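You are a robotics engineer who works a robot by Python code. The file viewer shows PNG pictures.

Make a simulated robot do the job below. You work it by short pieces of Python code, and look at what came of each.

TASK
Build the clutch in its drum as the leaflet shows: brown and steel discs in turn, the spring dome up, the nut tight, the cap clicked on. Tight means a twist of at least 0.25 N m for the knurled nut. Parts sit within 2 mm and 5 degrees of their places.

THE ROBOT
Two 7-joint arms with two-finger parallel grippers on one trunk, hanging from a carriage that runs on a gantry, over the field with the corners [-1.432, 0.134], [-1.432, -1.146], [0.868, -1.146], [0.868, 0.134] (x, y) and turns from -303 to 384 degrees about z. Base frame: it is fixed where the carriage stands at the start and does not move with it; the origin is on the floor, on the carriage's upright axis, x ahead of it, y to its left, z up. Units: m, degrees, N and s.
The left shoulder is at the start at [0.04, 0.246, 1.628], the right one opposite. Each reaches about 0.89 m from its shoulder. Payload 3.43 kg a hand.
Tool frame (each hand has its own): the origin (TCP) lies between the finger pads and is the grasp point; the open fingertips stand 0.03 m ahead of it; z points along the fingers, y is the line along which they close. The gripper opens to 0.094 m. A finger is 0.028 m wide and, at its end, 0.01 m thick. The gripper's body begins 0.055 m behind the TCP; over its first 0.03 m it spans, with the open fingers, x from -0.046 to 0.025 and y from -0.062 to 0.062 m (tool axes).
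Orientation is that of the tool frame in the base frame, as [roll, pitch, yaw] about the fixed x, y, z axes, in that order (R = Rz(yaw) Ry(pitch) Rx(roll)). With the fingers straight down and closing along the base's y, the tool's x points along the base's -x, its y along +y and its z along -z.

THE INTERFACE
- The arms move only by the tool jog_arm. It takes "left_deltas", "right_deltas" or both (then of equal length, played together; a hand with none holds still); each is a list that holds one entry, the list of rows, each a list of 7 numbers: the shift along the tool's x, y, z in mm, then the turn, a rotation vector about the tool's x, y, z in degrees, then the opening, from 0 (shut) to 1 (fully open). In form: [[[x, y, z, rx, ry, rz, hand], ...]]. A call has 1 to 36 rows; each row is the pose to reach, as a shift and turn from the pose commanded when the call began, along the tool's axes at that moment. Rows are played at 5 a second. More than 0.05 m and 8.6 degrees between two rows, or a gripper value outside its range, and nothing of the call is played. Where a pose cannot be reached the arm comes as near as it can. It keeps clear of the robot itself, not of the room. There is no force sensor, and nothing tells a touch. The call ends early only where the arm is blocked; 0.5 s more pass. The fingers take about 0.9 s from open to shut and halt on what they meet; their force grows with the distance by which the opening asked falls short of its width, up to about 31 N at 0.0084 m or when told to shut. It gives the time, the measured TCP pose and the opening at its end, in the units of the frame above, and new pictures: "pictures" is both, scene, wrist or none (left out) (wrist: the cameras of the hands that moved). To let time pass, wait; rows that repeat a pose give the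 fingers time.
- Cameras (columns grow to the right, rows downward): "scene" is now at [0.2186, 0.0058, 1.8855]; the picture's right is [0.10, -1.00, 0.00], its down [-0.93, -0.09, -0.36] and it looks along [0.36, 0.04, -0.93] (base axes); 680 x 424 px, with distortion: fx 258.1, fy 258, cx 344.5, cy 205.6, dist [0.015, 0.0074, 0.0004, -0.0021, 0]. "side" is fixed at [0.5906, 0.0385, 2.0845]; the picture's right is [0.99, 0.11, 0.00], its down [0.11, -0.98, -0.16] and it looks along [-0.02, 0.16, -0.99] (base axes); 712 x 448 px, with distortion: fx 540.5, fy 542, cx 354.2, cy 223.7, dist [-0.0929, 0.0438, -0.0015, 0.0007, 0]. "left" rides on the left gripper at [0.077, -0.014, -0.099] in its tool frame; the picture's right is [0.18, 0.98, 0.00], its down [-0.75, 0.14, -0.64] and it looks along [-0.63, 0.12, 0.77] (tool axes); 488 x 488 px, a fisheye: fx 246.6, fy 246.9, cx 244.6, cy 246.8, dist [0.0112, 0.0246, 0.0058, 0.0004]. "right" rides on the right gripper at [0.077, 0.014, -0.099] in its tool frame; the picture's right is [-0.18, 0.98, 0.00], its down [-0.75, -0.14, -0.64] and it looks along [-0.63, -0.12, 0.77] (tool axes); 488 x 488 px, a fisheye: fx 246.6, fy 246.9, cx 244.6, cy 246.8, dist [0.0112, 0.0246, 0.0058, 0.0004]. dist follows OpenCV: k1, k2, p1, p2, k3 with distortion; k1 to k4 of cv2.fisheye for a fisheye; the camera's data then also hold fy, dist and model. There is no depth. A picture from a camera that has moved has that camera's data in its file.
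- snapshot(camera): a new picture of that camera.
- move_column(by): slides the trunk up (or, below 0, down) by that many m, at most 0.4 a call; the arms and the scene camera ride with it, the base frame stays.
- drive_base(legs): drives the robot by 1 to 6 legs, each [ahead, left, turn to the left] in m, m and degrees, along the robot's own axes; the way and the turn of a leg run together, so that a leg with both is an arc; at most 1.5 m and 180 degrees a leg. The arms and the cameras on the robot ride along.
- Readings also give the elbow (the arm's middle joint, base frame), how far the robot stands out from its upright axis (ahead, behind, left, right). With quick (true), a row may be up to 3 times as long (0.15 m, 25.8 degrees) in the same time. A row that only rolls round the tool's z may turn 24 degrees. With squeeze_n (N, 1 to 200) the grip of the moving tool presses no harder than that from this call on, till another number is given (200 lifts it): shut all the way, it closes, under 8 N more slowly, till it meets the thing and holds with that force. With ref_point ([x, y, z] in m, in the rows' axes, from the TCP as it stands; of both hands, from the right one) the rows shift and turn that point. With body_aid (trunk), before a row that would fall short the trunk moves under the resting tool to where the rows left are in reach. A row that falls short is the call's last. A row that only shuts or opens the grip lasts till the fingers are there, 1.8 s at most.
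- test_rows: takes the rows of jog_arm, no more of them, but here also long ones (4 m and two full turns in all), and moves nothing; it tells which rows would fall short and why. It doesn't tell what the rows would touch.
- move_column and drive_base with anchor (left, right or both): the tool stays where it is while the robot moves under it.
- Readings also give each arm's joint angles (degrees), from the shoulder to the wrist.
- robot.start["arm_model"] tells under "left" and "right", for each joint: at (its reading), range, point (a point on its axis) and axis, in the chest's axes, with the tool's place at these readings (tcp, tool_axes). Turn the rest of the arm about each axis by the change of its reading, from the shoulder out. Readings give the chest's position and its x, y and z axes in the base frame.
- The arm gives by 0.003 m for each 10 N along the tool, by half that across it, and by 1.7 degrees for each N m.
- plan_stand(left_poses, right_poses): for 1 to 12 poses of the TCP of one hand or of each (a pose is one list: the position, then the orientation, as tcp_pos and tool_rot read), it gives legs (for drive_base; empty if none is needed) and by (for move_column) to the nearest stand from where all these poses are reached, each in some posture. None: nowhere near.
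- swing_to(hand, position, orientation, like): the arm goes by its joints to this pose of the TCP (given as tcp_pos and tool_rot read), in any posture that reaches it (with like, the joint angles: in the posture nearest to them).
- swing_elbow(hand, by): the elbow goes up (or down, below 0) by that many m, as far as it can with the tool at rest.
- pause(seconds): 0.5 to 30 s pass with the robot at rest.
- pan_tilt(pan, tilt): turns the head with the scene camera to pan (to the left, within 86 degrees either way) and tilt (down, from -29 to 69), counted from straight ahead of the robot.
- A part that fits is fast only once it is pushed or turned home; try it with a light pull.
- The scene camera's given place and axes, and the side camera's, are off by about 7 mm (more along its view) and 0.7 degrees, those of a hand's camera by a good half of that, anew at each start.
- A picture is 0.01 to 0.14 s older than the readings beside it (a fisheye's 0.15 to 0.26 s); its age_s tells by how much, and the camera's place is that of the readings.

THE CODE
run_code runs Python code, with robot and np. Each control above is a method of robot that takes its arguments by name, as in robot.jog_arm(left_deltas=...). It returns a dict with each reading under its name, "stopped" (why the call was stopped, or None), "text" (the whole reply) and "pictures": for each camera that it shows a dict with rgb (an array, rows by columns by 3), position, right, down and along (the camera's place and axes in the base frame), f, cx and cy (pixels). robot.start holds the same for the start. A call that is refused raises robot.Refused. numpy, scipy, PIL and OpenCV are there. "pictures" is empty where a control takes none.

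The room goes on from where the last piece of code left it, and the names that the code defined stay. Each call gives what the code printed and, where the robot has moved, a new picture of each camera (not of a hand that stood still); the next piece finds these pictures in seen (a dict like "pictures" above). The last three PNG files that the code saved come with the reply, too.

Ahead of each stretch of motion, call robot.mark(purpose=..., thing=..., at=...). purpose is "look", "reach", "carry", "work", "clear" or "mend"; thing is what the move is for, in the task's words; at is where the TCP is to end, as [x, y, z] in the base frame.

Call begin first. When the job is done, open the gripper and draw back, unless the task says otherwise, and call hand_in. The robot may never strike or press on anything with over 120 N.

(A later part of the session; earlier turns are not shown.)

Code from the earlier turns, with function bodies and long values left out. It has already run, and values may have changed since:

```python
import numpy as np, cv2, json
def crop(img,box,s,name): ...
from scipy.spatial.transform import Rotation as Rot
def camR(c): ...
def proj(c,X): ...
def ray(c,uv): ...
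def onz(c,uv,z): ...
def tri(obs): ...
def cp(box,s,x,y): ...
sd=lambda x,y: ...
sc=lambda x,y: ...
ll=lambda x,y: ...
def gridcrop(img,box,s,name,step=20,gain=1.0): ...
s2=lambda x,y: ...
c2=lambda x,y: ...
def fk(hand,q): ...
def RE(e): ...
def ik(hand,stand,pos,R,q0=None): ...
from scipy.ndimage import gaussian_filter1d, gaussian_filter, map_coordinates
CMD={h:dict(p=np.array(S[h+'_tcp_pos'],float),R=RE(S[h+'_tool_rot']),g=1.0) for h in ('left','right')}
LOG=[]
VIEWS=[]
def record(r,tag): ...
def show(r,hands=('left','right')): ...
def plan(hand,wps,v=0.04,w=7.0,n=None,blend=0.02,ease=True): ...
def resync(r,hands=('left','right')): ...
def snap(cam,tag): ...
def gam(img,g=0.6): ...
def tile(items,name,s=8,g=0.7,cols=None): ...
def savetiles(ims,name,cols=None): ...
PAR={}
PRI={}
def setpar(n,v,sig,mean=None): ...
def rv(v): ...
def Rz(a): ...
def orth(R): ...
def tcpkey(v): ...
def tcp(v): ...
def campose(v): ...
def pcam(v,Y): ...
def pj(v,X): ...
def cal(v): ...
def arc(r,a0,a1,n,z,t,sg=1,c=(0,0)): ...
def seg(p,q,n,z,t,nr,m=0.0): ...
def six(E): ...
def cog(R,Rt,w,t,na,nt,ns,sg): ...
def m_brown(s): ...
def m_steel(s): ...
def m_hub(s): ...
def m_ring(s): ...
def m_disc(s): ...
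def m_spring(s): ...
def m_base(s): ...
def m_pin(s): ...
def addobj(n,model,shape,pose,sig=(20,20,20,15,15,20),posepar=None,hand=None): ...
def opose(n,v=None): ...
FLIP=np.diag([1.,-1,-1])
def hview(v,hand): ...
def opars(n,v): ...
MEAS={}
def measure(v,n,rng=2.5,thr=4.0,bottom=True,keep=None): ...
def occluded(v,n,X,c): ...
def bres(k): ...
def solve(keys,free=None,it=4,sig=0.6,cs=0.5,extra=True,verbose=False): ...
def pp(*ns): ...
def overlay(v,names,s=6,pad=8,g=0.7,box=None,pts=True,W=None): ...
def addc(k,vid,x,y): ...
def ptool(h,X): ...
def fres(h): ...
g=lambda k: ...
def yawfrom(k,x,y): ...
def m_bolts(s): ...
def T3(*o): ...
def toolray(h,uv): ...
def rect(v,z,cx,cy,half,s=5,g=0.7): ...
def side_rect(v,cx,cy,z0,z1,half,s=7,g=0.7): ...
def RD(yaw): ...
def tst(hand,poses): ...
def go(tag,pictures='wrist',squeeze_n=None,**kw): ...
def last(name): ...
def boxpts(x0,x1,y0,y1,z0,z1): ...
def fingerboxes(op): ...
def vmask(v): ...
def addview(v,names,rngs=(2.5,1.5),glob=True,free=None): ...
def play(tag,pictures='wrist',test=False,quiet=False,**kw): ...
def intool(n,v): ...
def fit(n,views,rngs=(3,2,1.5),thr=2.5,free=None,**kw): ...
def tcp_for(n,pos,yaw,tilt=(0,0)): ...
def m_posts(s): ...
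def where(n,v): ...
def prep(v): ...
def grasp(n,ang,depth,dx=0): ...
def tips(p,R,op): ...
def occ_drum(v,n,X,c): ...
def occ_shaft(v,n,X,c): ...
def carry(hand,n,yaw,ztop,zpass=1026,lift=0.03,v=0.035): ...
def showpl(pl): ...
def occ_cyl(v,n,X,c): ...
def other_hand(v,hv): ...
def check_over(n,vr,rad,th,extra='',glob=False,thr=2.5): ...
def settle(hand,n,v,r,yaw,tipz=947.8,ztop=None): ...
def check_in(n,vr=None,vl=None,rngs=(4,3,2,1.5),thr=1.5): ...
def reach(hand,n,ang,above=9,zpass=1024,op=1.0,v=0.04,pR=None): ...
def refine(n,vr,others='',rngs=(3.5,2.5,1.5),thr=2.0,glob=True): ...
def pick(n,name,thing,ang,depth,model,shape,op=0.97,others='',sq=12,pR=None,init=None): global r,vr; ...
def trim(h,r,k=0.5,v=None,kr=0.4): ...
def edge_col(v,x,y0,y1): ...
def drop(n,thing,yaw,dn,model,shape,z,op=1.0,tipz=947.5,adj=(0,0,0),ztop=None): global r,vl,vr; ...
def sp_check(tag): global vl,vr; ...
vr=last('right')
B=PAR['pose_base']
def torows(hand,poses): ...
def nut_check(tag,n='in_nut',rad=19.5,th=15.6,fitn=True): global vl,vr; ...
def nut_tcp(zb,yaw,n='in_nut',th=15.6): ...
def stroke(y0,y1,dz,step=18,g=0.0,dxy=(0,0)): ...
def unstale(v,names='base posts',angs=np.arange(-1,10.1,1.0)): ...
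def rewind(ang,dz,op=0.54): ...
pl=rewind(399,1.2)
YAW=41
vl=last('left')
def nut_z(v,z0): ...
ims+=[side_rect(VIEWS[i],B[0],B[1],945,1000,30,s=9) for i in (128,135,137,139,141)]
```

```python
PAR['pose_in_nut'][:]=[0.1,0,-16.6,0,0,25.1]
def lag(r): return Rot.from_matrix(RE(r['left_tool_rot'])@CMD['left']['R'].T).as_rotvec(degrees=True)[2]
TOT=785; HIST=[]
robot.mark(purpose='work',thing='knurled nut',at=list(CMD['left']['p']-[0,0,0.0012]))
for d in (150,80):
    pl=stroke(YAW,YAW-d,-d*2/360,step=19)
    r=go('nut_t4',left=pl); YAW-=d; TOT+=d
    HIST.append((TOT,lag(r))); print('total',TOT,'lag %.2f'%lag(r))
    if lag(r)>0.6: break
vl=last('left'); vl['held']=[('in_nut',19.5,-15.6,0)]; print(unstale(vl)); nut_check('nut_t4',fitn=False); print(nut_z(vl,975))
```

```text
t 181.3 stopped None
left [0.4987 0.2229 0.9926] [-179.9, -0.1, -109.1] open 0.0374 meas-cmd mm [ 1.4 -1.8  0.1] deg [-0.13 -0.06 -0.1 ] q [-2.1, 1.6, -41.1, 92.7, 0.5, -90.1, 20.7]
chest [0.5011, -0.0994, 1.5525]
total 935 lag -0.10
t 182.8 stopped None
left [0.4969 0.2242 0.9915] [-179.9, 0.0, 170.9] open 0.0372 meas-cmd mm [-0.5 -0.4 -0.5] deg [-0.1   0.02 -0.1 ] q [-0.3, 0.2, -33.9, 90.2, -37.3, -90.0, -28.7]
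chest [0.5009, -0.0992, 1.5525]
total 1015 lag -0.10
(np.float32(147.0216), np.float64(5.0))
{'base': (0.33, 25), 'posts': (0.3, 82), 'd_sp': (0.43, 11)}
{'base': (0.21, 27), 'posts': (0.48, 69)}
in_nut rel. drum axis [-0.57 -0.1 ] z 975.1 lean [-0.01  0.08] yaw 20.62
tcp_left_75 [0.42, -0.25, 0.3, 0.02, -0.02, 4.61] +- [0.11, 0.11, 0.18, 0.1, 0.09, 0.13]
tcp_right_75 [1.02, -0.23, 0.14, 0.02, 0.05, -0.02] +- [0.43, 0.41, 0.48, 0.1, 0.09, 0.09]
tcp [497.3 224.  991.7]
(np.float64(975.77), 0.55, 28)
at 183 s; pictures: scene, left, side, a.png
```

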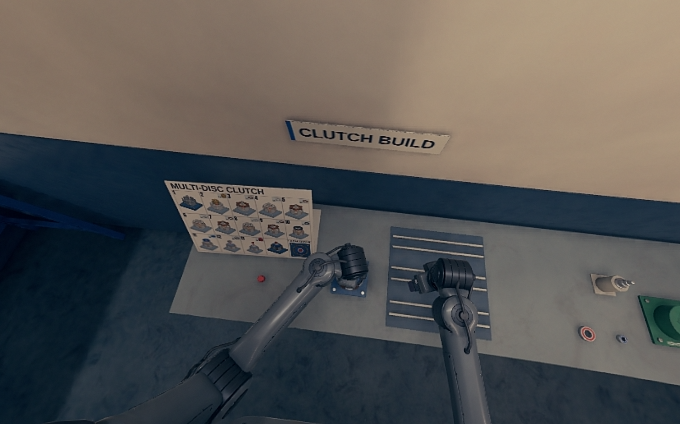

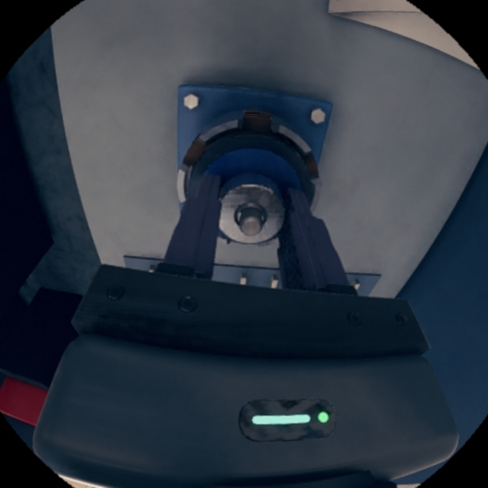

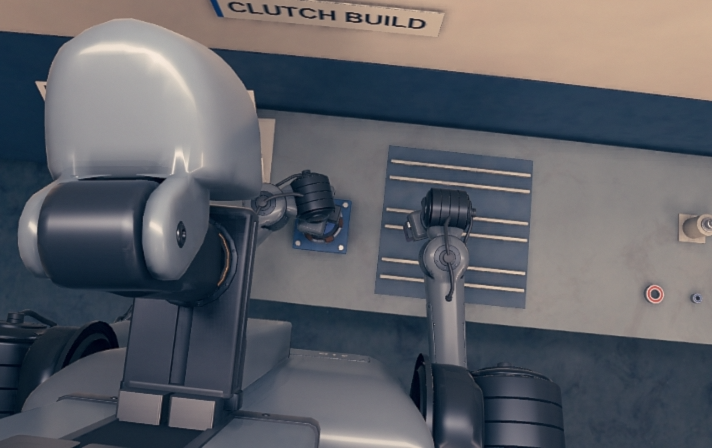

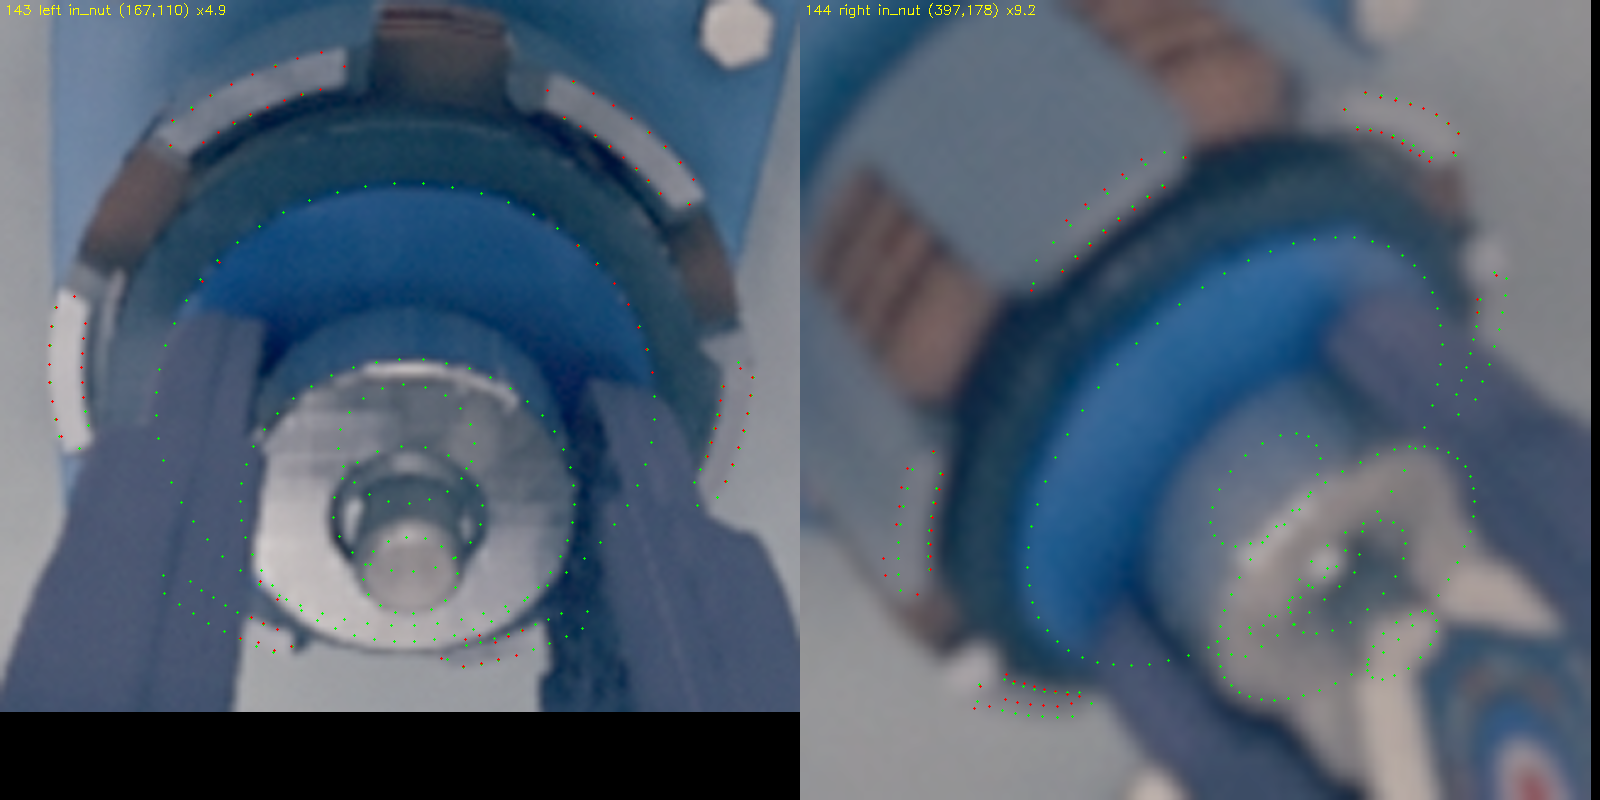

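```python
def nut_top(v,z,half=22,s=12):
    # top face in the tool's axes, contrast stretched
    tp,tR=tcp(v); F=tR@FLIP
    a=(np.arange(int(2*half*s))+.5)/s-half; X,Y=np.meshgrid(-a,-a)
    P=np.array([B[0],B[1],z])+Y.reshape(-1,1)*F[:,0]+X.reshape(-1,1)*F[:,1]
    u=pj(v,P).reshape(*X.shape,2).astype(np.float32)
    im=cv2.remap(v['rgb'],u[...,0],u[...,1],cv2.INTER_CUBIC).astype(np.float32).mean(2)
    hp=im/ (cv2.GaussianBlur(im,(0,0),s*1.6)+1)
    out=np.clip(128+(hp-1)*900,0,255).astype(np.uint8); out=np.dstack([out]*3).copy()
    cv2.putText(out,'%d'%v['id'],(5,20),0,0.6,(255,255,0),2); return out
v=VIEWS[142]; v['held']=[('in_nut',19.5,-15.6,0)]; print(unstale(v)); print(addview(v,'base posts')); print(nut_z(v,975.5))
savetiles([nut_top(VIEWS[i],z) for i,z in ((127,979.8),(131,979.2),(134,978),(136,978),(138,976),(140,976),(142,975.5),(143,975.3))],'a.png',cols=4)
```

```text
(np.float32(92.814095), np.float64(4.0))
{'base': (0.34, 24), 'posts': (0.23, 67)}
(np.float64(976.24), 0.64, 35)
at 183 s; pictures: none, as the robot has not moved
```

View /workdir/runs/start0/a.png

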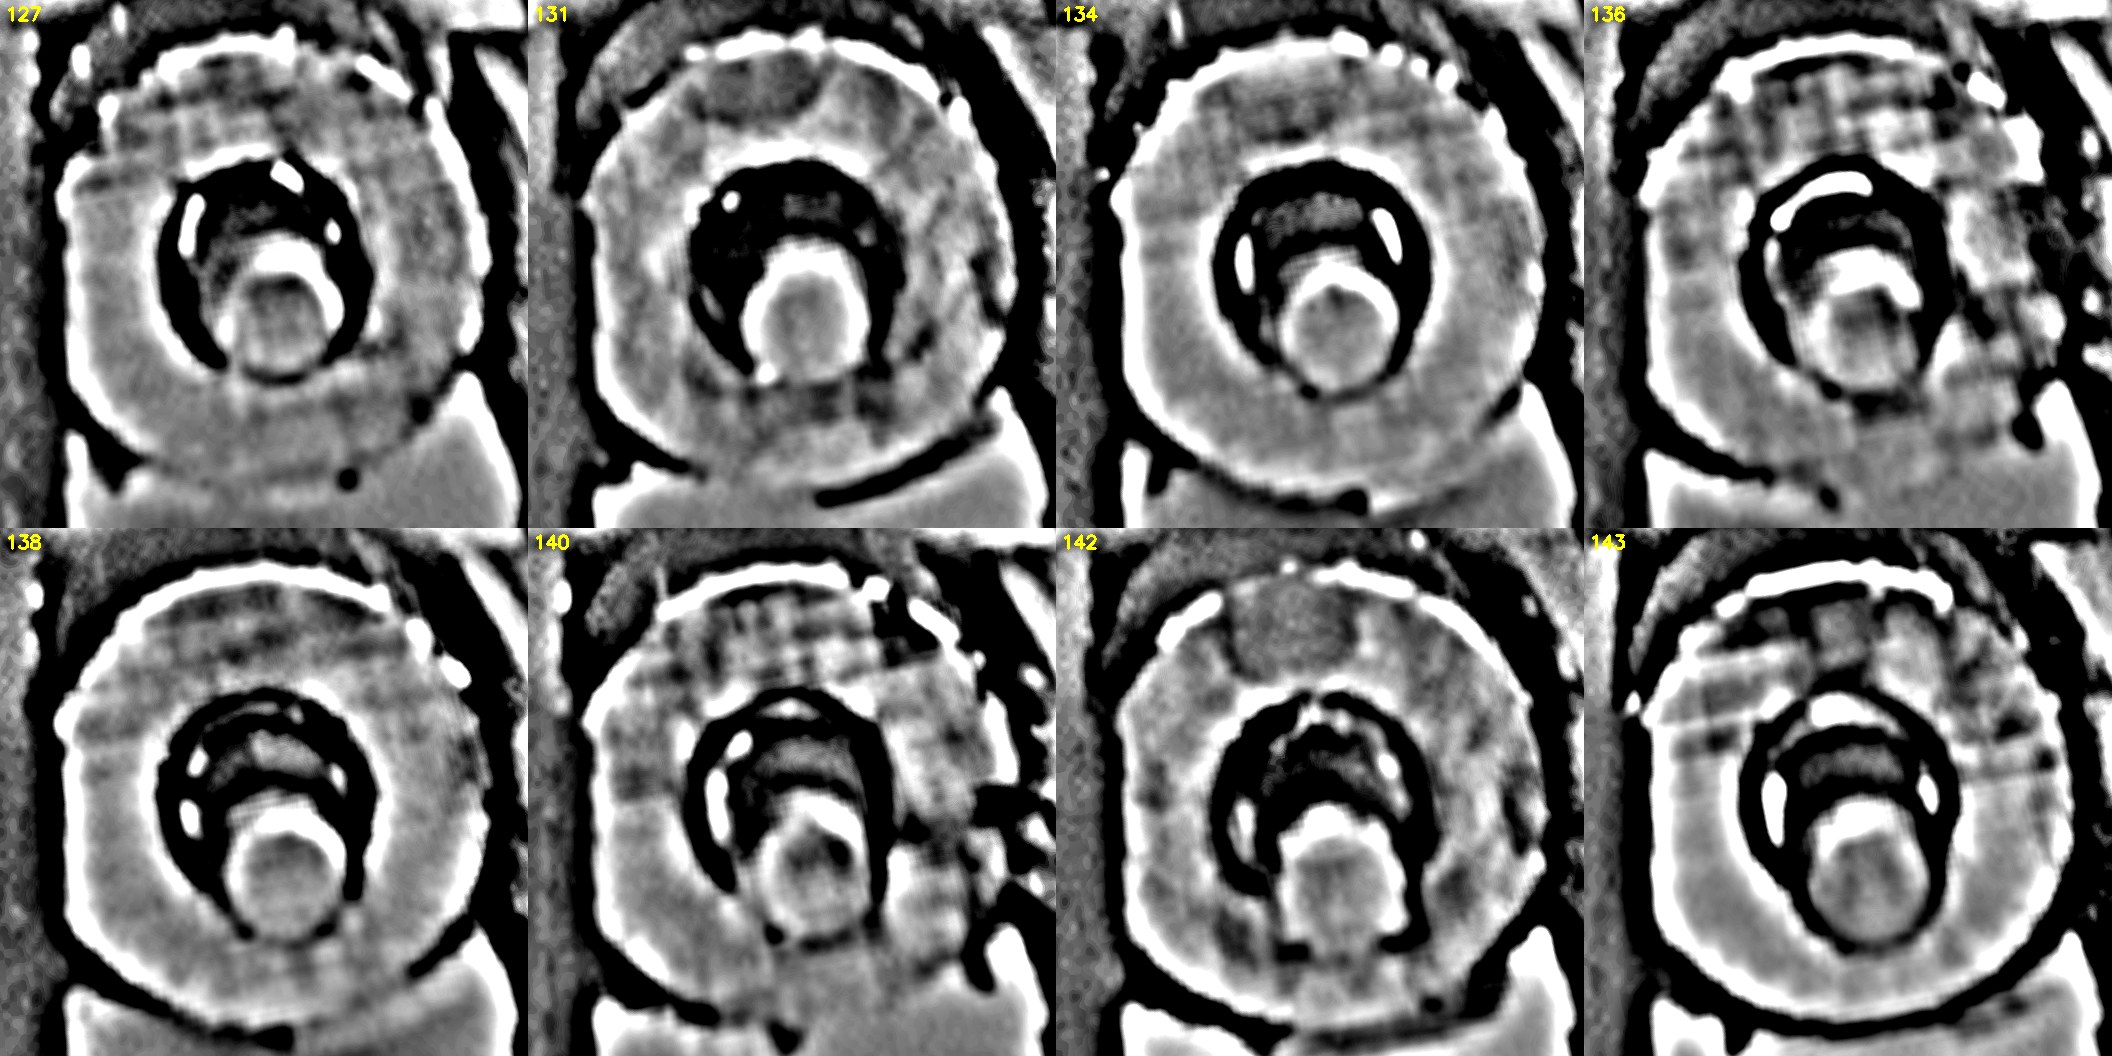

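```python
robot.mark(purpose='work',thing='knurled nut',at=list(CMD['left']['p']-[0,0,0.0008]))
for d in (85,85):
    pl=stroke(YAW,YAW-d,-d*1.7/360,step=19)
    r=go('nut_t5',left=pl); YAW-=d; TOT+=d
    HIST.append((TOT,lag(r))); print('total',TOT,'lag %.2f'%lag(r))
    vl=last('left'); vl['held']=[('in_nut',19.5,-15.6,0)]; print(unstale(vl)); nut_check('nut_t5',fitn=False); print(nut_z(vl,975))
    if lag(r)>0.6: break
```

```text
t 184.3 stopped None
left [0.4977 0.2242 0.9912] [-180.0, 0.0, 86.1] open 0.0369 meas-cmd mm [ 0.4 -0.3 -0.4] deg [0.  0.  0.1] q [5.4, -1.3, -31.8, 84.0, -69.6, -88.1, -83.4]
chest [0.501, -0.0992, 1.5527]
total 1100 lag 0.10
(np.float32(145.2985), np.float64(5.0))
{'base': (0.41, 27), 'posts': (0.24, 69), 'd_sp': (0.52, 9)}
{'base': (0.27, 27), 'posts': (0.43, 67)}
in_nut rel. drum axis [-0.17  0.23] z 974.6 lean [-0.01 -0.  ] yaw -4.18
tcp_left_76 [0.03, -0.04, 0.18, 0.0, -0.01, 4.61] +- [0.11, 0.11, 0.21, 0.09, 0.1, 0.12]
tcp_right_76 [0.74, -0.31, 0.25, 0.03, 0.07, 0.02] +- [0.42, 0.41, 0.48, 0.1, 0.09, 0.09]
tcp [497.6 224.2 991.2]
(np.float64(974.99), 0.56, 30)
t 185.7 stopped None
left [0.4979 0.2239 0.9909] [180.0, -0.1, 1.1] open 0.0369 meas-cmd mm [ 0.7 -0.7 -0.3] deg [ 0.  -0.1  0.1] q [8.3, -0.8, -33.5, 81.9, -78.3, -86.0, -158.1]
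chest [0.5009, -0.0981, 1.5525]
total 1185 lag 0.10
(np.float32(156.82185), np.float64(6.0))
{'base': (0.34, 31), 'posts': (0.25, 72), 'd_sp': (0.49, 13)}
{'base': (0.26, 27), 'posts': (0.49, 62)}
in_nut rel. drum axis [0.27 0.18] z 974.3 lean [-0.07 -0.01] yaw -27.57
tcp_left_77 [-0.19, 0.23, 0.07, 0.0, 0.03, 6.22] +- [0.11, 0.11, 0.2, 0.09, 0.09, 0.11]
tcp_right_77 [0.89, -0.45, -0.17, 0.04, 0.02, 0.04] +- [0.44, 0.42, 0.48, 0.1, 0.09, 0.09]
tcp [497.9 224.3 990.9]
(np.float64(975.02), 0.59, 30)
at 186 s; pictures: scene, left, side, a.png
```

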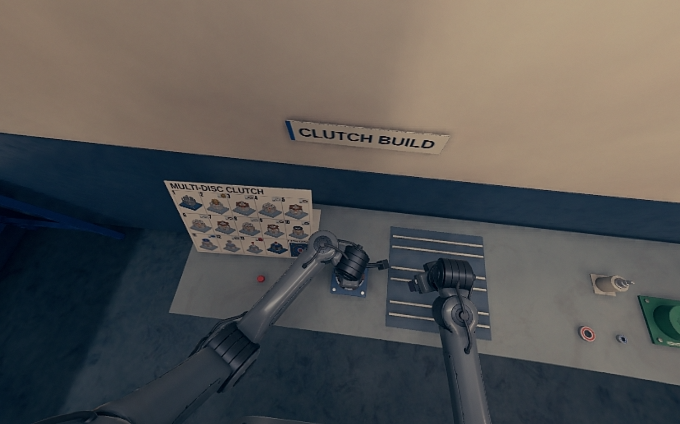

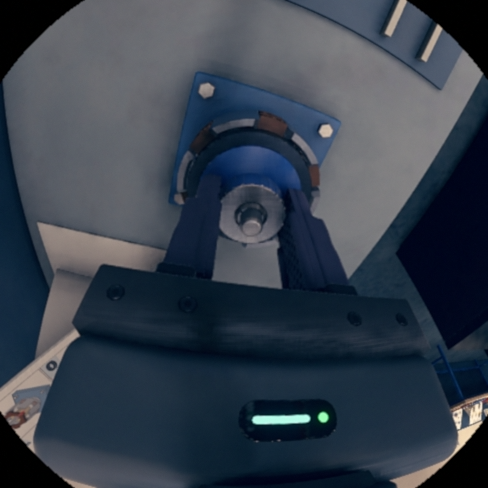

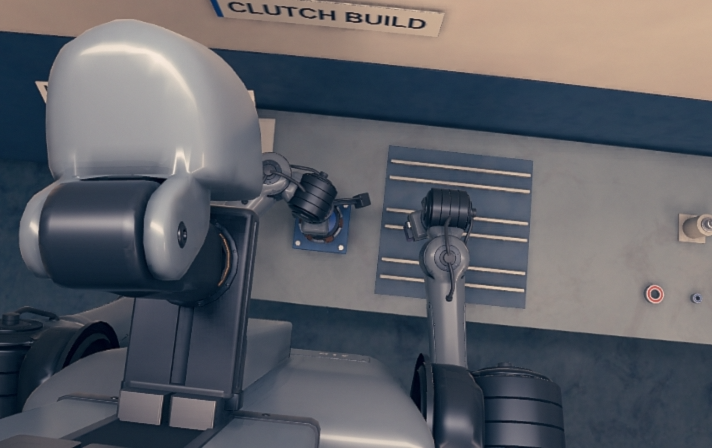

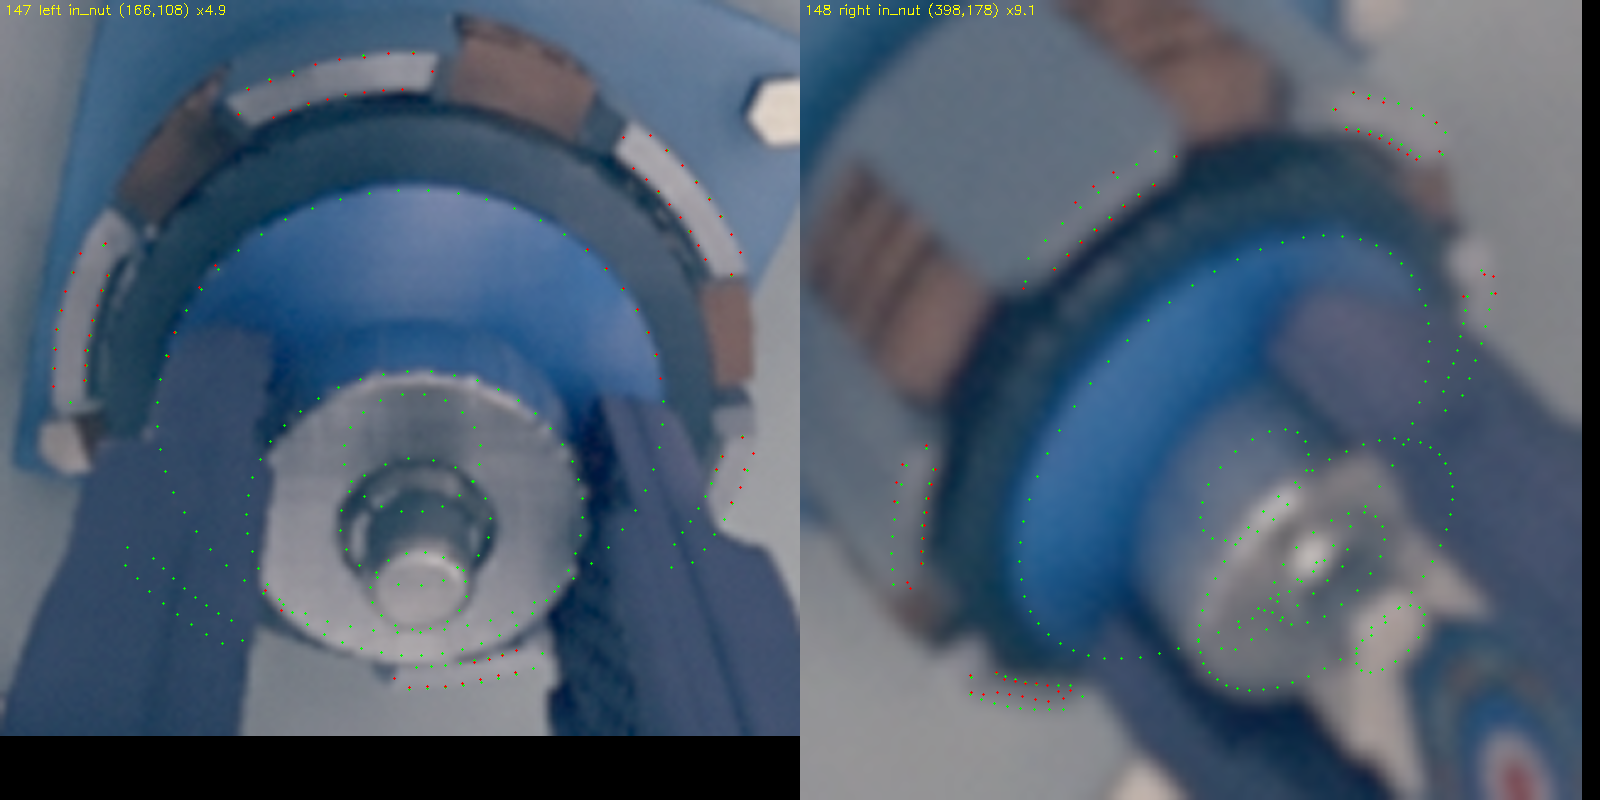

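```python
ims=[side_rect(VIEWS[i],B[0],B[1],940,1000,24,s=12) for i in (134,138,147)]
ims+=[side_rect(VIEWS[i],B[0],B[1],940,1000,24,s=12) for i in (135,139,148)]
savetiles(ims,'a.png',cols=3)
def prof(v,z0=935,z1=1000,half=3):
    im=side_rect(v,B[0],B[1],z0,z1,25,s=10,g=1.0).astype(float); c=im.shape[1]//2
    return z1-(np.arange(im.shape[0])+.5)/10, im[:,c-half*10:c+half*10].mean(1)
import matplotlib; matplotlib.use('Agg')
import matplotlib.pyplot as plt
fig,ax=plt.subplots(2,1,figsize=(16,11))
for i in (134,138,147): z,p_=prof(VIEWS[i]); ax[0].plot(z,p_[:,0],label=str(i))
for i in (135,139,144,146,148): z,p_=prof(VIEWS[i]); ax[1].plot(z,p_[:,0],label=str(i))
for a in ax: a.legend(); a.grid(); a.set_xticks(np.arange(936,1000,2))
plt.tight_layout(); plt.savefig('b.png',dpi=100)
```

```text
Traceback (most recent call last):
  File "code115", line 7, in <module>
    import matplotlib; matplotlib.use('Agg')
    ^^^^^^^^^^^^^^^^^
ModuleNotFoundError: No module named 'matplotlib'
at 186 s; pictures: a.png
```

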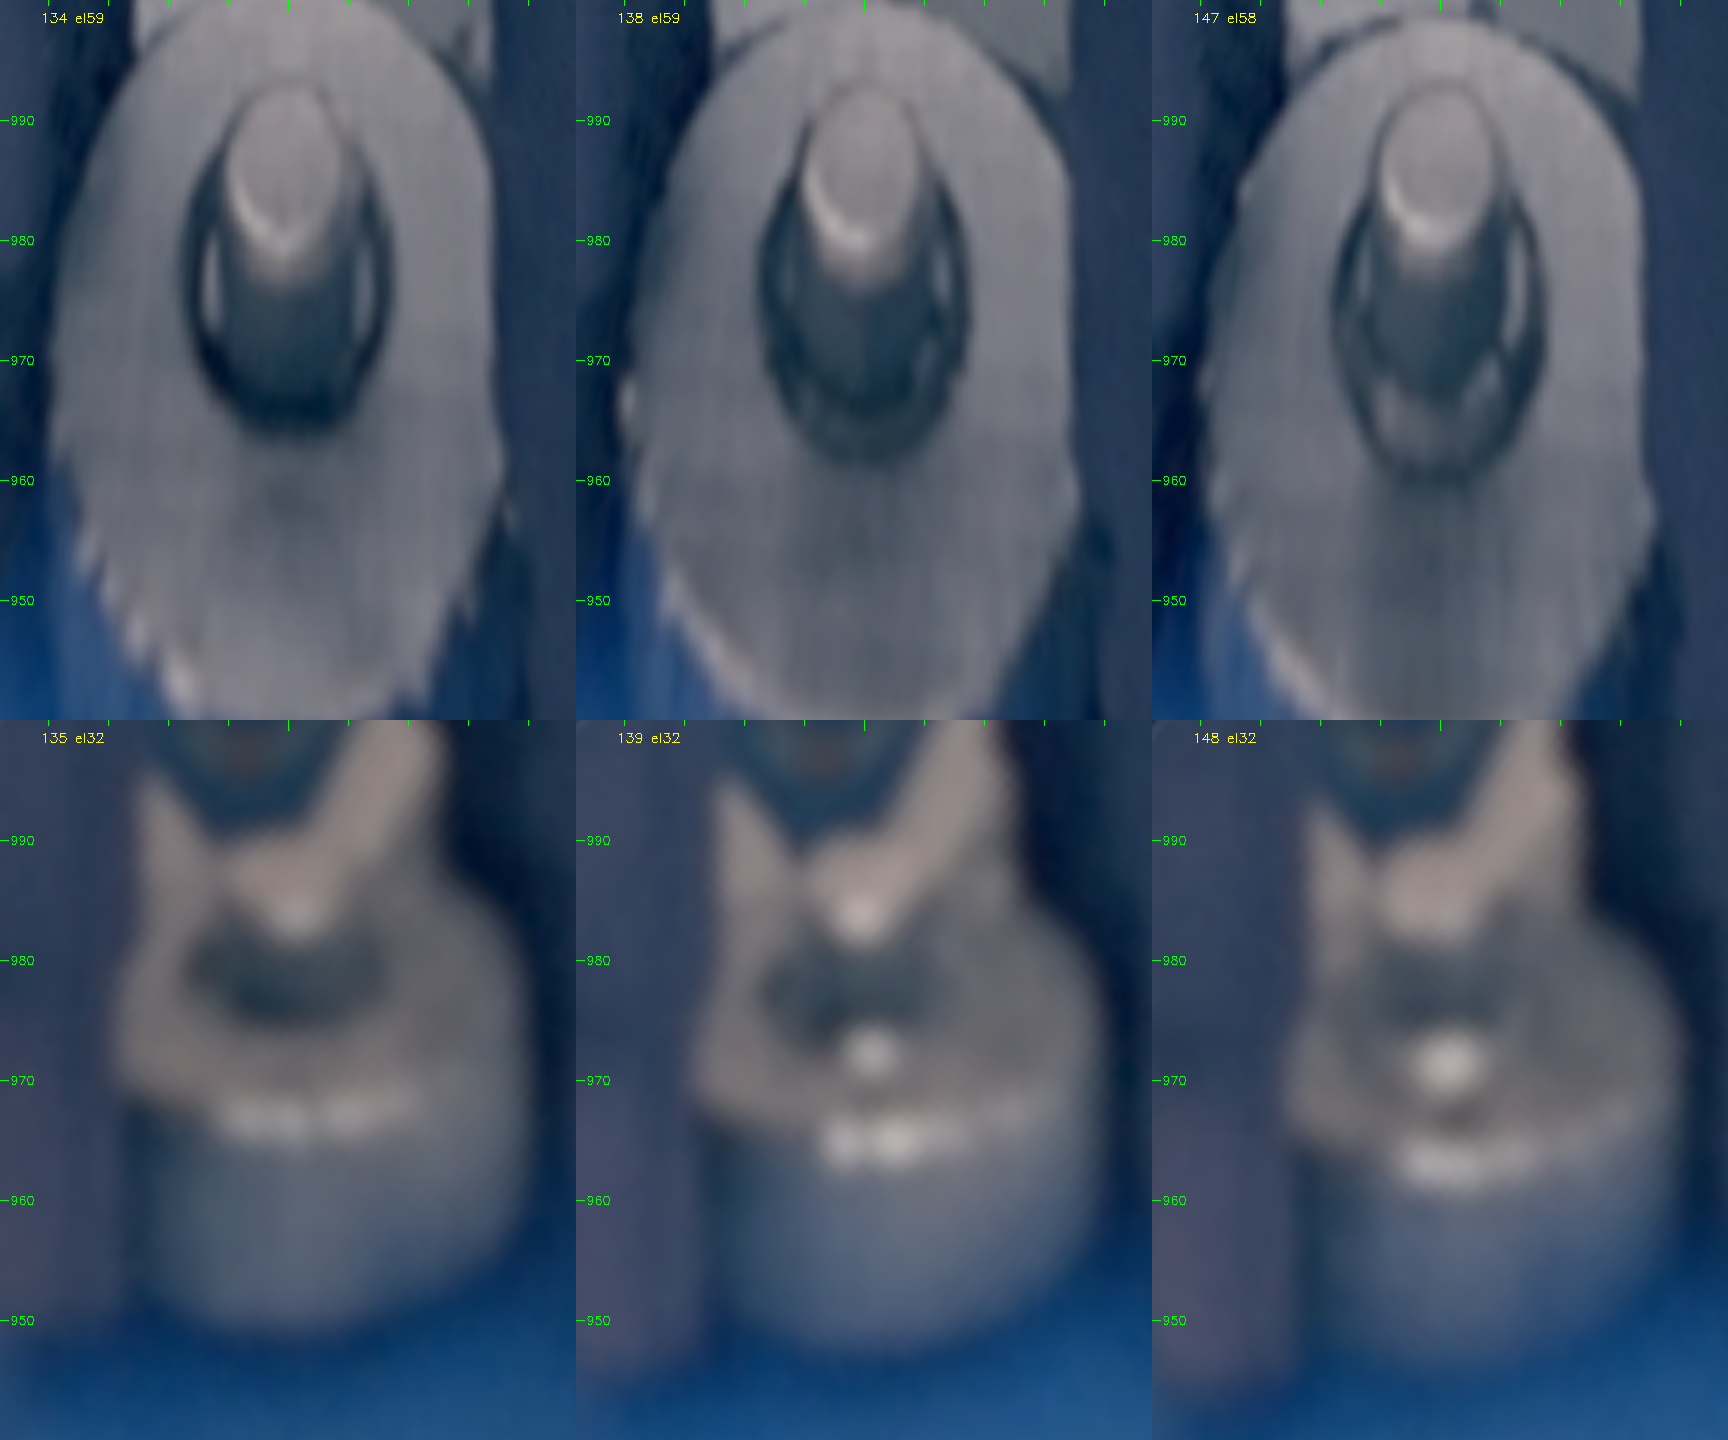

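```python
ref=VIEWS[139]
def srect(v,z0=935,z1=1000,half=25,s=10):
    w=dict(ref); w['rgb']=v['rgb']; c,_=campose(ref); d=np.array([B[0]-c[0],B[1]-c[1],0]); d/=np.linalg.norm(d); e=np.array([d[1],-d[0],0])
    a=(np.arange(int(2*half*s))+.5)/s-half; zs=z1-(np.arange(int((z1-z0)*s))+.5)/s
    A,Z=np.meshgrid(a,zs); X=np.array([B[0],B[1],0])+A.reshape(-1,1)*e+Z.reshape(-1,1)*np.array([0,0,1.])
    u=pj(ref,X).reshape(*A.shape,2).astype(np.float32)
    return a,zs,cv2.remap(v['rgb'].astype(np.float32),u[...,0],u[...,1],cv2.INTER_CUBIC)
def nut_r(v):
    a,zs,im=srect(v); out=[]
    for lo,hi in ((-3,3),(3,9)):
        p_=im[:,(a>lo)&(a<hi)].mean(1)
        m=(zs>960)&(zs<969.5); w=p_[m,0]; w=np.maximum(w-(w.max()+w.min())/2,0); zh=(zs[m]*w).sum()/w.sum()
        cr=p_[:,0]/p_[:,2]; hi_=cr[(zs>zh-14)&(zs<zh-11)].mean(); lo_=cr[(zs>zh-24)&(zs<zh-21)].mean(); m=(zs>zh-23)&(zs<zh-12)
        zb=zs[m].min()+((cr[m]-lo_)/(hi_-lo_)<0.5).sum()*0.1
        out+=[round(zh,2),round(zb,2)]
    return out
for i in (128,135,139,144,146,148): print(i,VIEWS[i]['tag'],nut_r(VIEWS[i]))
def bore_l(v):
    im=side_rect(v,B[0],B[1],935,1000,25,s=10,g=1.0).astype(float); zs=1000-(np.arange(im.shape[0])+.5)/10
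    p_=im[:,230:270].mean((1,2)); g=np.gradient(gaussian_filter1d(p_,5))
    m=(zs>956)&(zs<966); m2=(zs>990)&(zs<996)
    return round(zs[m][g[m].argmax()],2),round(zs[m2][gaussian_filter1d(p_,3)[m2].argmin()],2)
for i in (127,131,134,136,138,140,142,143,145,147): print(i,VIEWS[i]['tag'],bore_l(VIEWS[i]),LOG[VIEWS[i]['log']]['r']['left_opening'])
```

```text
128 nut_down [np.float64(967.96), np.float64(950.85), np.float64(968.27), np.float64(951.35)]
135 nut_t2 [np.float64(966.31), np.float64(948.85), np.float64(967.04), np.float64(949.85)]
139 nut_t3 [np.float64(964.99), np.float64(948.25), np.float64(965.47), np.float64(949.05)]
144 nut_t4 [np.float64(964.83), np.float64(947.65), np.float64(965.21), np.float64(948.45)]
146 nut_t5 [np.float64(961.44), np.float64(940.85), np.float64(961.56), np.float64(942.15)]
148 nut_t5 [np.float64(963.82), np.float64(947.95), np.float64(964.43), np.float64(948.65)]
127 nut_down (np.float64(964.85), np.float64(993.15)) 0.0373
131 nut_t1b (np.float64(964.35), np.float64(994.25)) 0.0373
134 nut_t2 (np.float64(963.15), np.float64(993.15)) 0.0373
136 nut_re1 (np.float64(962.65), np.float64(993.55)) 0.0374
138 nut_t3 (np.float64(961.05), np.float64(992.75)) 0.0373
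140 nut_re2 (np.float64(960.95), np.float64(992.95)) 0.0375
142 nut_t4 (np.float64(961.35), np.float64(993.75)) 0.0374
143 nut_t4 (np.float64(965.75), np.float64(992.15)) 0.0372
145 nut_t5 (np.float64(965.55), np.float64(992.55)) 0.0369
147 nut_t5 (np.float64(965.95), np.float64(992.65)) 0.0369
at 186 s; pictures: none, as the robot has not moved
```

```python
r=robot.pause(seconds=0.5); record(r,'pause'); show(r,('left',))
v=snap('left','nut_still'); prep(v); v['held']=[('in_nut',19.5,-15.6,0)]; print(unstale(v,angs=np.arange(-2,2.1,1))); nut_check('nut_still',fitn=False); print(nut_z(vl,975), nut_r(vr))
for L_ in LOG:
    rr=L_['r']
    if 'left_tcp_pos' in rr and ('hub' in L_['tag'] or 'nut' in L_['tag']):
        c=L_['cmd']['left']; print(L_['tag'],rr['clock'],np.round((np.array(rr['left_tcp_pos'])-c['p'])*1e3,1),np.round(Rot.from_matrix(RE(rr['left_tool_rot'])@c['R'].T).as_rotvec(degrees=True),2),rr['left_opening'])
ims=[cv2.resize(gam(VIEWS[i]['rgb'][160:255,205:300],0.55),None,fx=9,fy=9,interpolation=cv2.INTER_CUBIC) for i in (147,vl['id'])]
savetiles(ims,'b.png')
```

```text
t 186.2 stopped None
left [0.4979 0.2239 0.9909] [-180.0, 0.0, 0.9] open 0.0369 meas-cmd mm [ 0.7 -0.7 -0.3] deg [ 0.   0.  -0.1] q [8.4, -0.8, -33.6, 81.9, -78.4, -85.9, -158.1]
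chest [0.501, -0.0983, 1.5525]
(np.float32(152.88892), np.float64(0.0))
{'base': (0.28, 27), 'posts': (0.23, 75), 'd_sp': (0.46, 12)}
{'base': (0.23, 27), 'posts': (0.52, 57)}
in_nut rel. drum axis [0.35 0.15] z 974.4 lean [ 0.01 -0.04] yaw 26.06
tcp_left_78 [0.15, 0.25, -0.0, 0.04, 0.01, 0.05] +- [0.11, 0.11, 0.19, 0.1, 0.09, 0.12]
tcp_right_78 [0.62, -0.69, 0.1, 0.0, 0.06, 0.04] +- [0.44, 0.42, 0.49, 0.1, 0.09, 0.09]
tcp [498.  224.2 991. ]
(np.float64(975.07), 0.61, 27) [np.float64(963.91), np.float64(947.55), np.float64(964.99), np.float64(948.75)]
prehub 10.7 [-2.6 -1.4 18.4] [-0.3   0.1   0.66] 0.0702
hubdown 13.6 [-0.1  1.8 14.7] [0.22 2.1  0.53] 0.0586
hub_re 15.4 [ 0.5 -0.3  0.2] [ 0.3  -0.02  0.01] 0.0657
hub_grip 17.5 [-1.1  0.9  0. ] [ 0.2  -0.01 -0.08] 0.0449
hub_over 20.0 [ 0.  -0.   0.8] [-0.08 -0.12 -0.1 ] 0.0449
hub_low 21.5 [ 0.2 -0.3  0.1] [ 0.12  0.01 -0.27] 0.0449
hub_hex 22.6 [-0.8 -0.2  0.1] [ 0.21 -0.04 -0.42] 0.0449
hub_seat 24.0 [-1.2  0.   4.5] [ 0.21 -0.04 -0.42] 0.0449
hub_rel 24.7 [ 1.5  0.  -0.4] [ 0.17  0.1  -0.42] 0.0531
to_nut 148.7 [1.1 0.4 0.8] [ 0.19 -0.31  0.  ] 0.0582
grip_nut 150.4 [-0.7 -1.4 -0.3] [ 0.18  0.14 -0.1 ] 0.0375
nut_over 152.9 [-1.4  0.7  0.6] [-0.05  0.09  0.1 ] 0.0373
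nut_pin 154.2 [ 1.   0.7 -2.1] [0. 0. 0.] 0.0373
nut_on 155.3 [ 0.7 -0.4 -1. ] [-0.09 -0.05  0.  ] 0.0373
nut_down 156.0 [ 0.3 -0.7 -0.2] [-0.09 -0.05  0.  ] 0.0373
nut_down 156.7 [0.3 0.6 2.4] [0.  0.  0.1] 0.0373
nut_t1 159.1 [ 0.7 -1.   2.4] [0.05 0.08 0.2 ] 0.0373
nut_t2 162.1 [ 0.2 -0.   1.6] [-0.  -0.   0.2] 0.0373
nut_re1 168.3 [ 1.  -1.4  0. ] [ 0.07 -0.08  0.3 ] 0.0374
nut_t3 172.7 [ 1.1 -0.5  0. ] [-0.19 -0.21  0.1 ] 0.0373
nut_re2 179.1 [ 1.1  0.1 -1.4] [0.22 0.06 0.1 ] 0.0375
nut_t4 181.3 [ 1.4 -1.8  0.1] [-0.13 -0.06 -0.1 ] 0.0374
nut_t4 182.8 [-0.5 -0.4 -0.5] [-0.1   0.02 -0.1 ] 0.0372
nut_t5 184.3 [ 0.4 -0.3 -0.4] [0.  0.  0.1] 0.0369
nut_t5 185.7 [ 0.7 -0.7 -0.3] [ 0.  -0.1  0.1] 0.0369
at 186 s; pictures: scene, side, a.png, b.png
```

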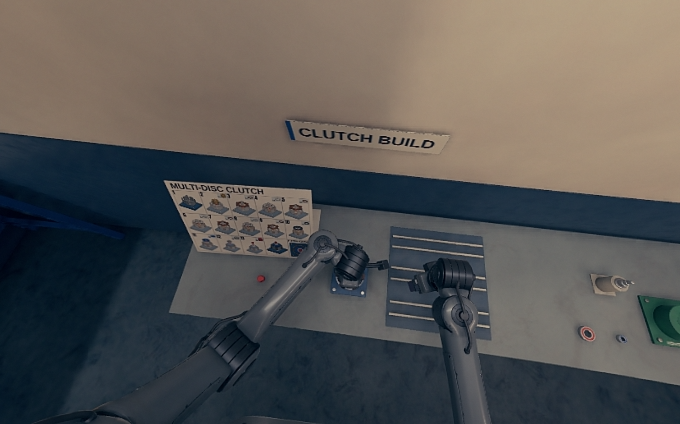

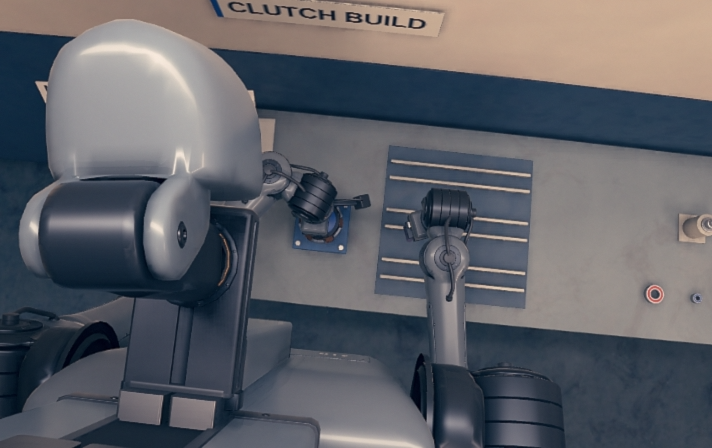

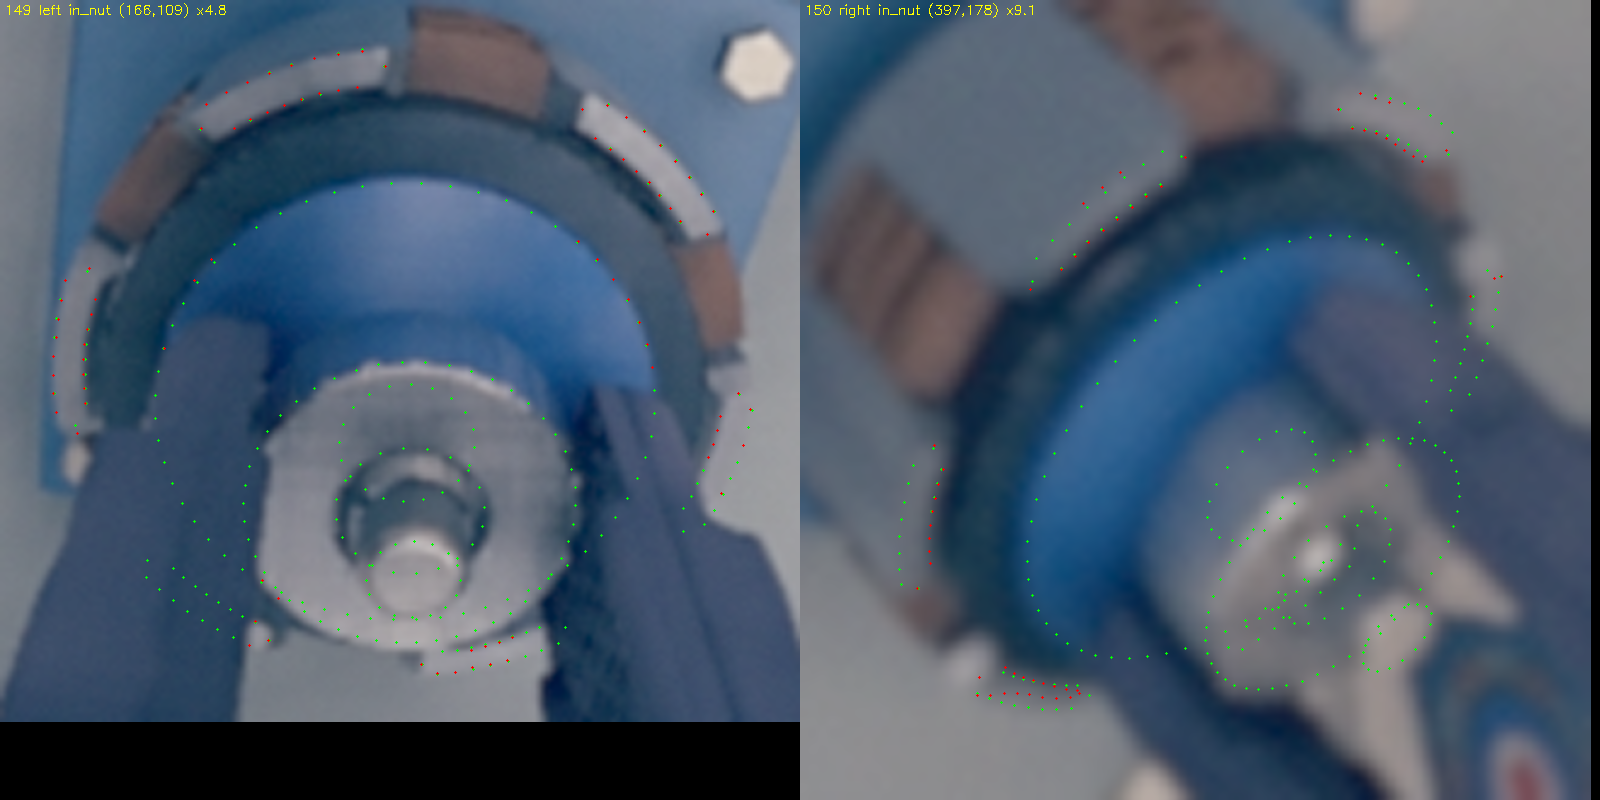

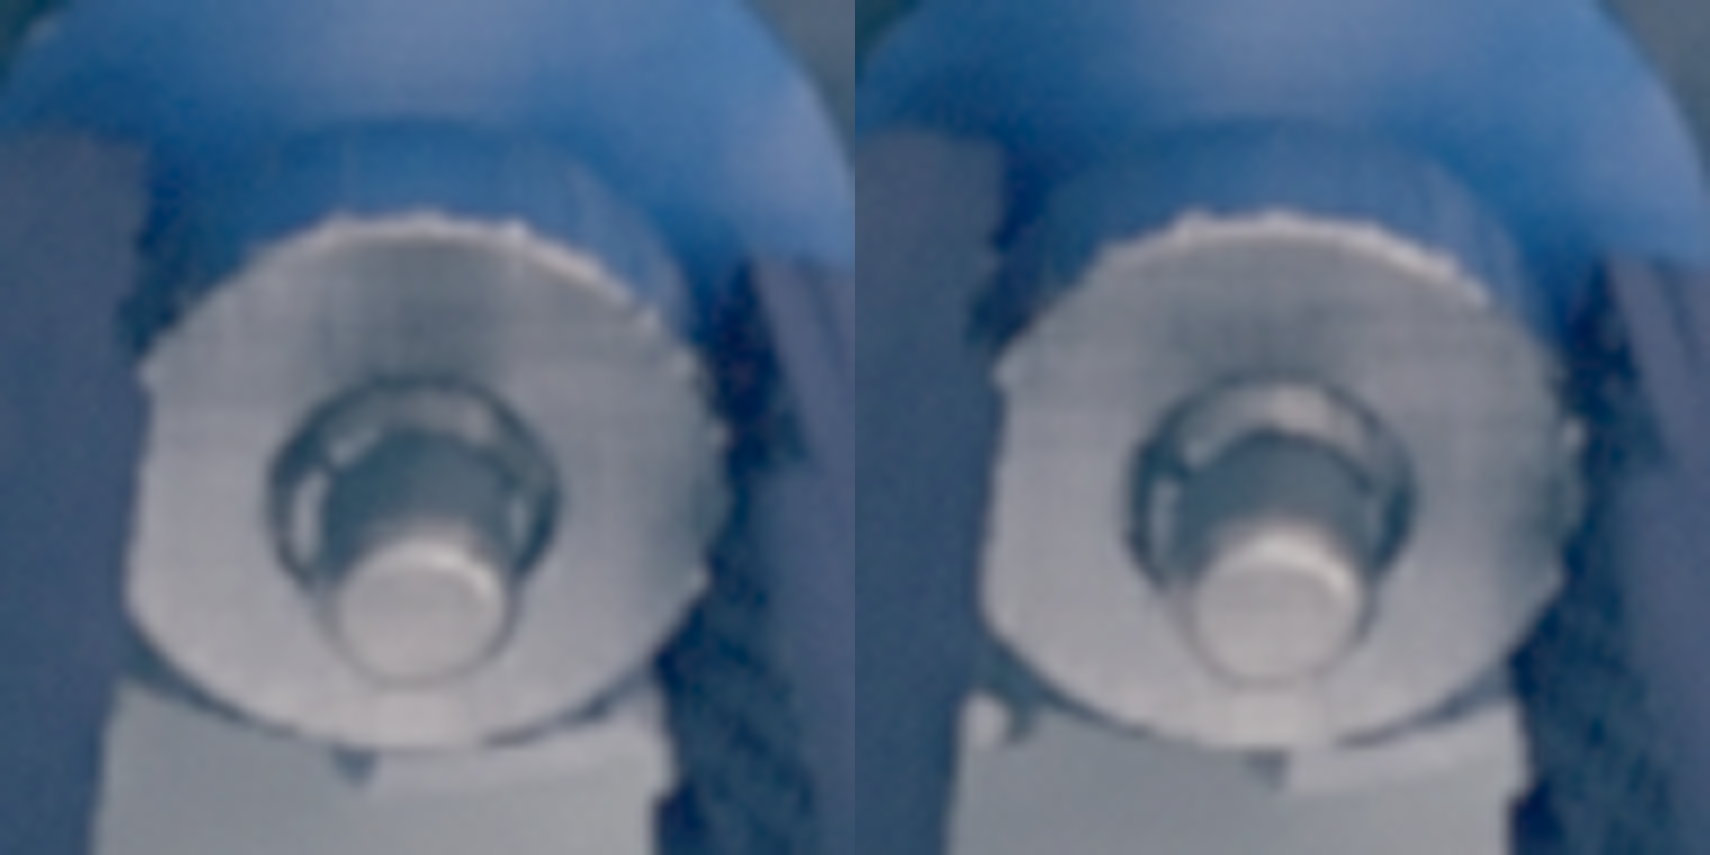

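```python
pl=rewind(399,0.6)
robot.mark(purpose='work',thing='knurled nut',at=list(pl[-1][0]))
r=go('nut_re3',left=pl,squeeze_n=22); YAW+=399; print(YAW,'lag',lag(r))
vl=last('left'); vl['held']=[('in_nut',19.5,-15.6,0)]
print(unstale(vl,angs=np.arange(-4,4.1,1))); nut_check('nut_re3',fitn=False); print(nut_z(vl,975),bore_l(vl))
```

```text
t 192.0 stopped None
left [0.498  0.2242 0.9916] [-179.8, -0.1, 40.0] open 0.0369 meas-cmd mm [ 0.8 -0.4 -0.2] deg [0.22 0.05 0.  ] q [1.9, -5.1, -50.6, 84.3, 70.0, -88.0, 109.9]
chest [0.501, -0.0981, 1.5527]
40 lag 0.00017453292522240615
(np.float32(173.57964), np.float64(0.0))
{'base': (0.32, 35), 'posts': (0.29, 71), 'd_sp': (0.51, 10)}
{'base': (0.18, 27), 'posts': (0.47, 59)}
in_nut rel. drum axis [0.3  0.45] z 975.2 lean [-0.01 -0.2 ] yaw 5.03
tcp_left_79 [-0.06, 0.15, -0.0, -0.02, -0.06, -0.08] +- [0.11, 0.11, 0.2, 0.09, 0.09, 0.1]
tcp_right_79 [0.64, -0.69, 0.19, 0.01, 0.05, 0.04] +- [0.43, 0.41, 0.48, 0.1, 0.09, 0.09]
tcp [498.  224.4 991.8]
(np.float64(974.85), 0.61, 29) (np.float64(965.75), np.float64(992.35))
at 192 s; pictures: scene, left, side, a.png
```

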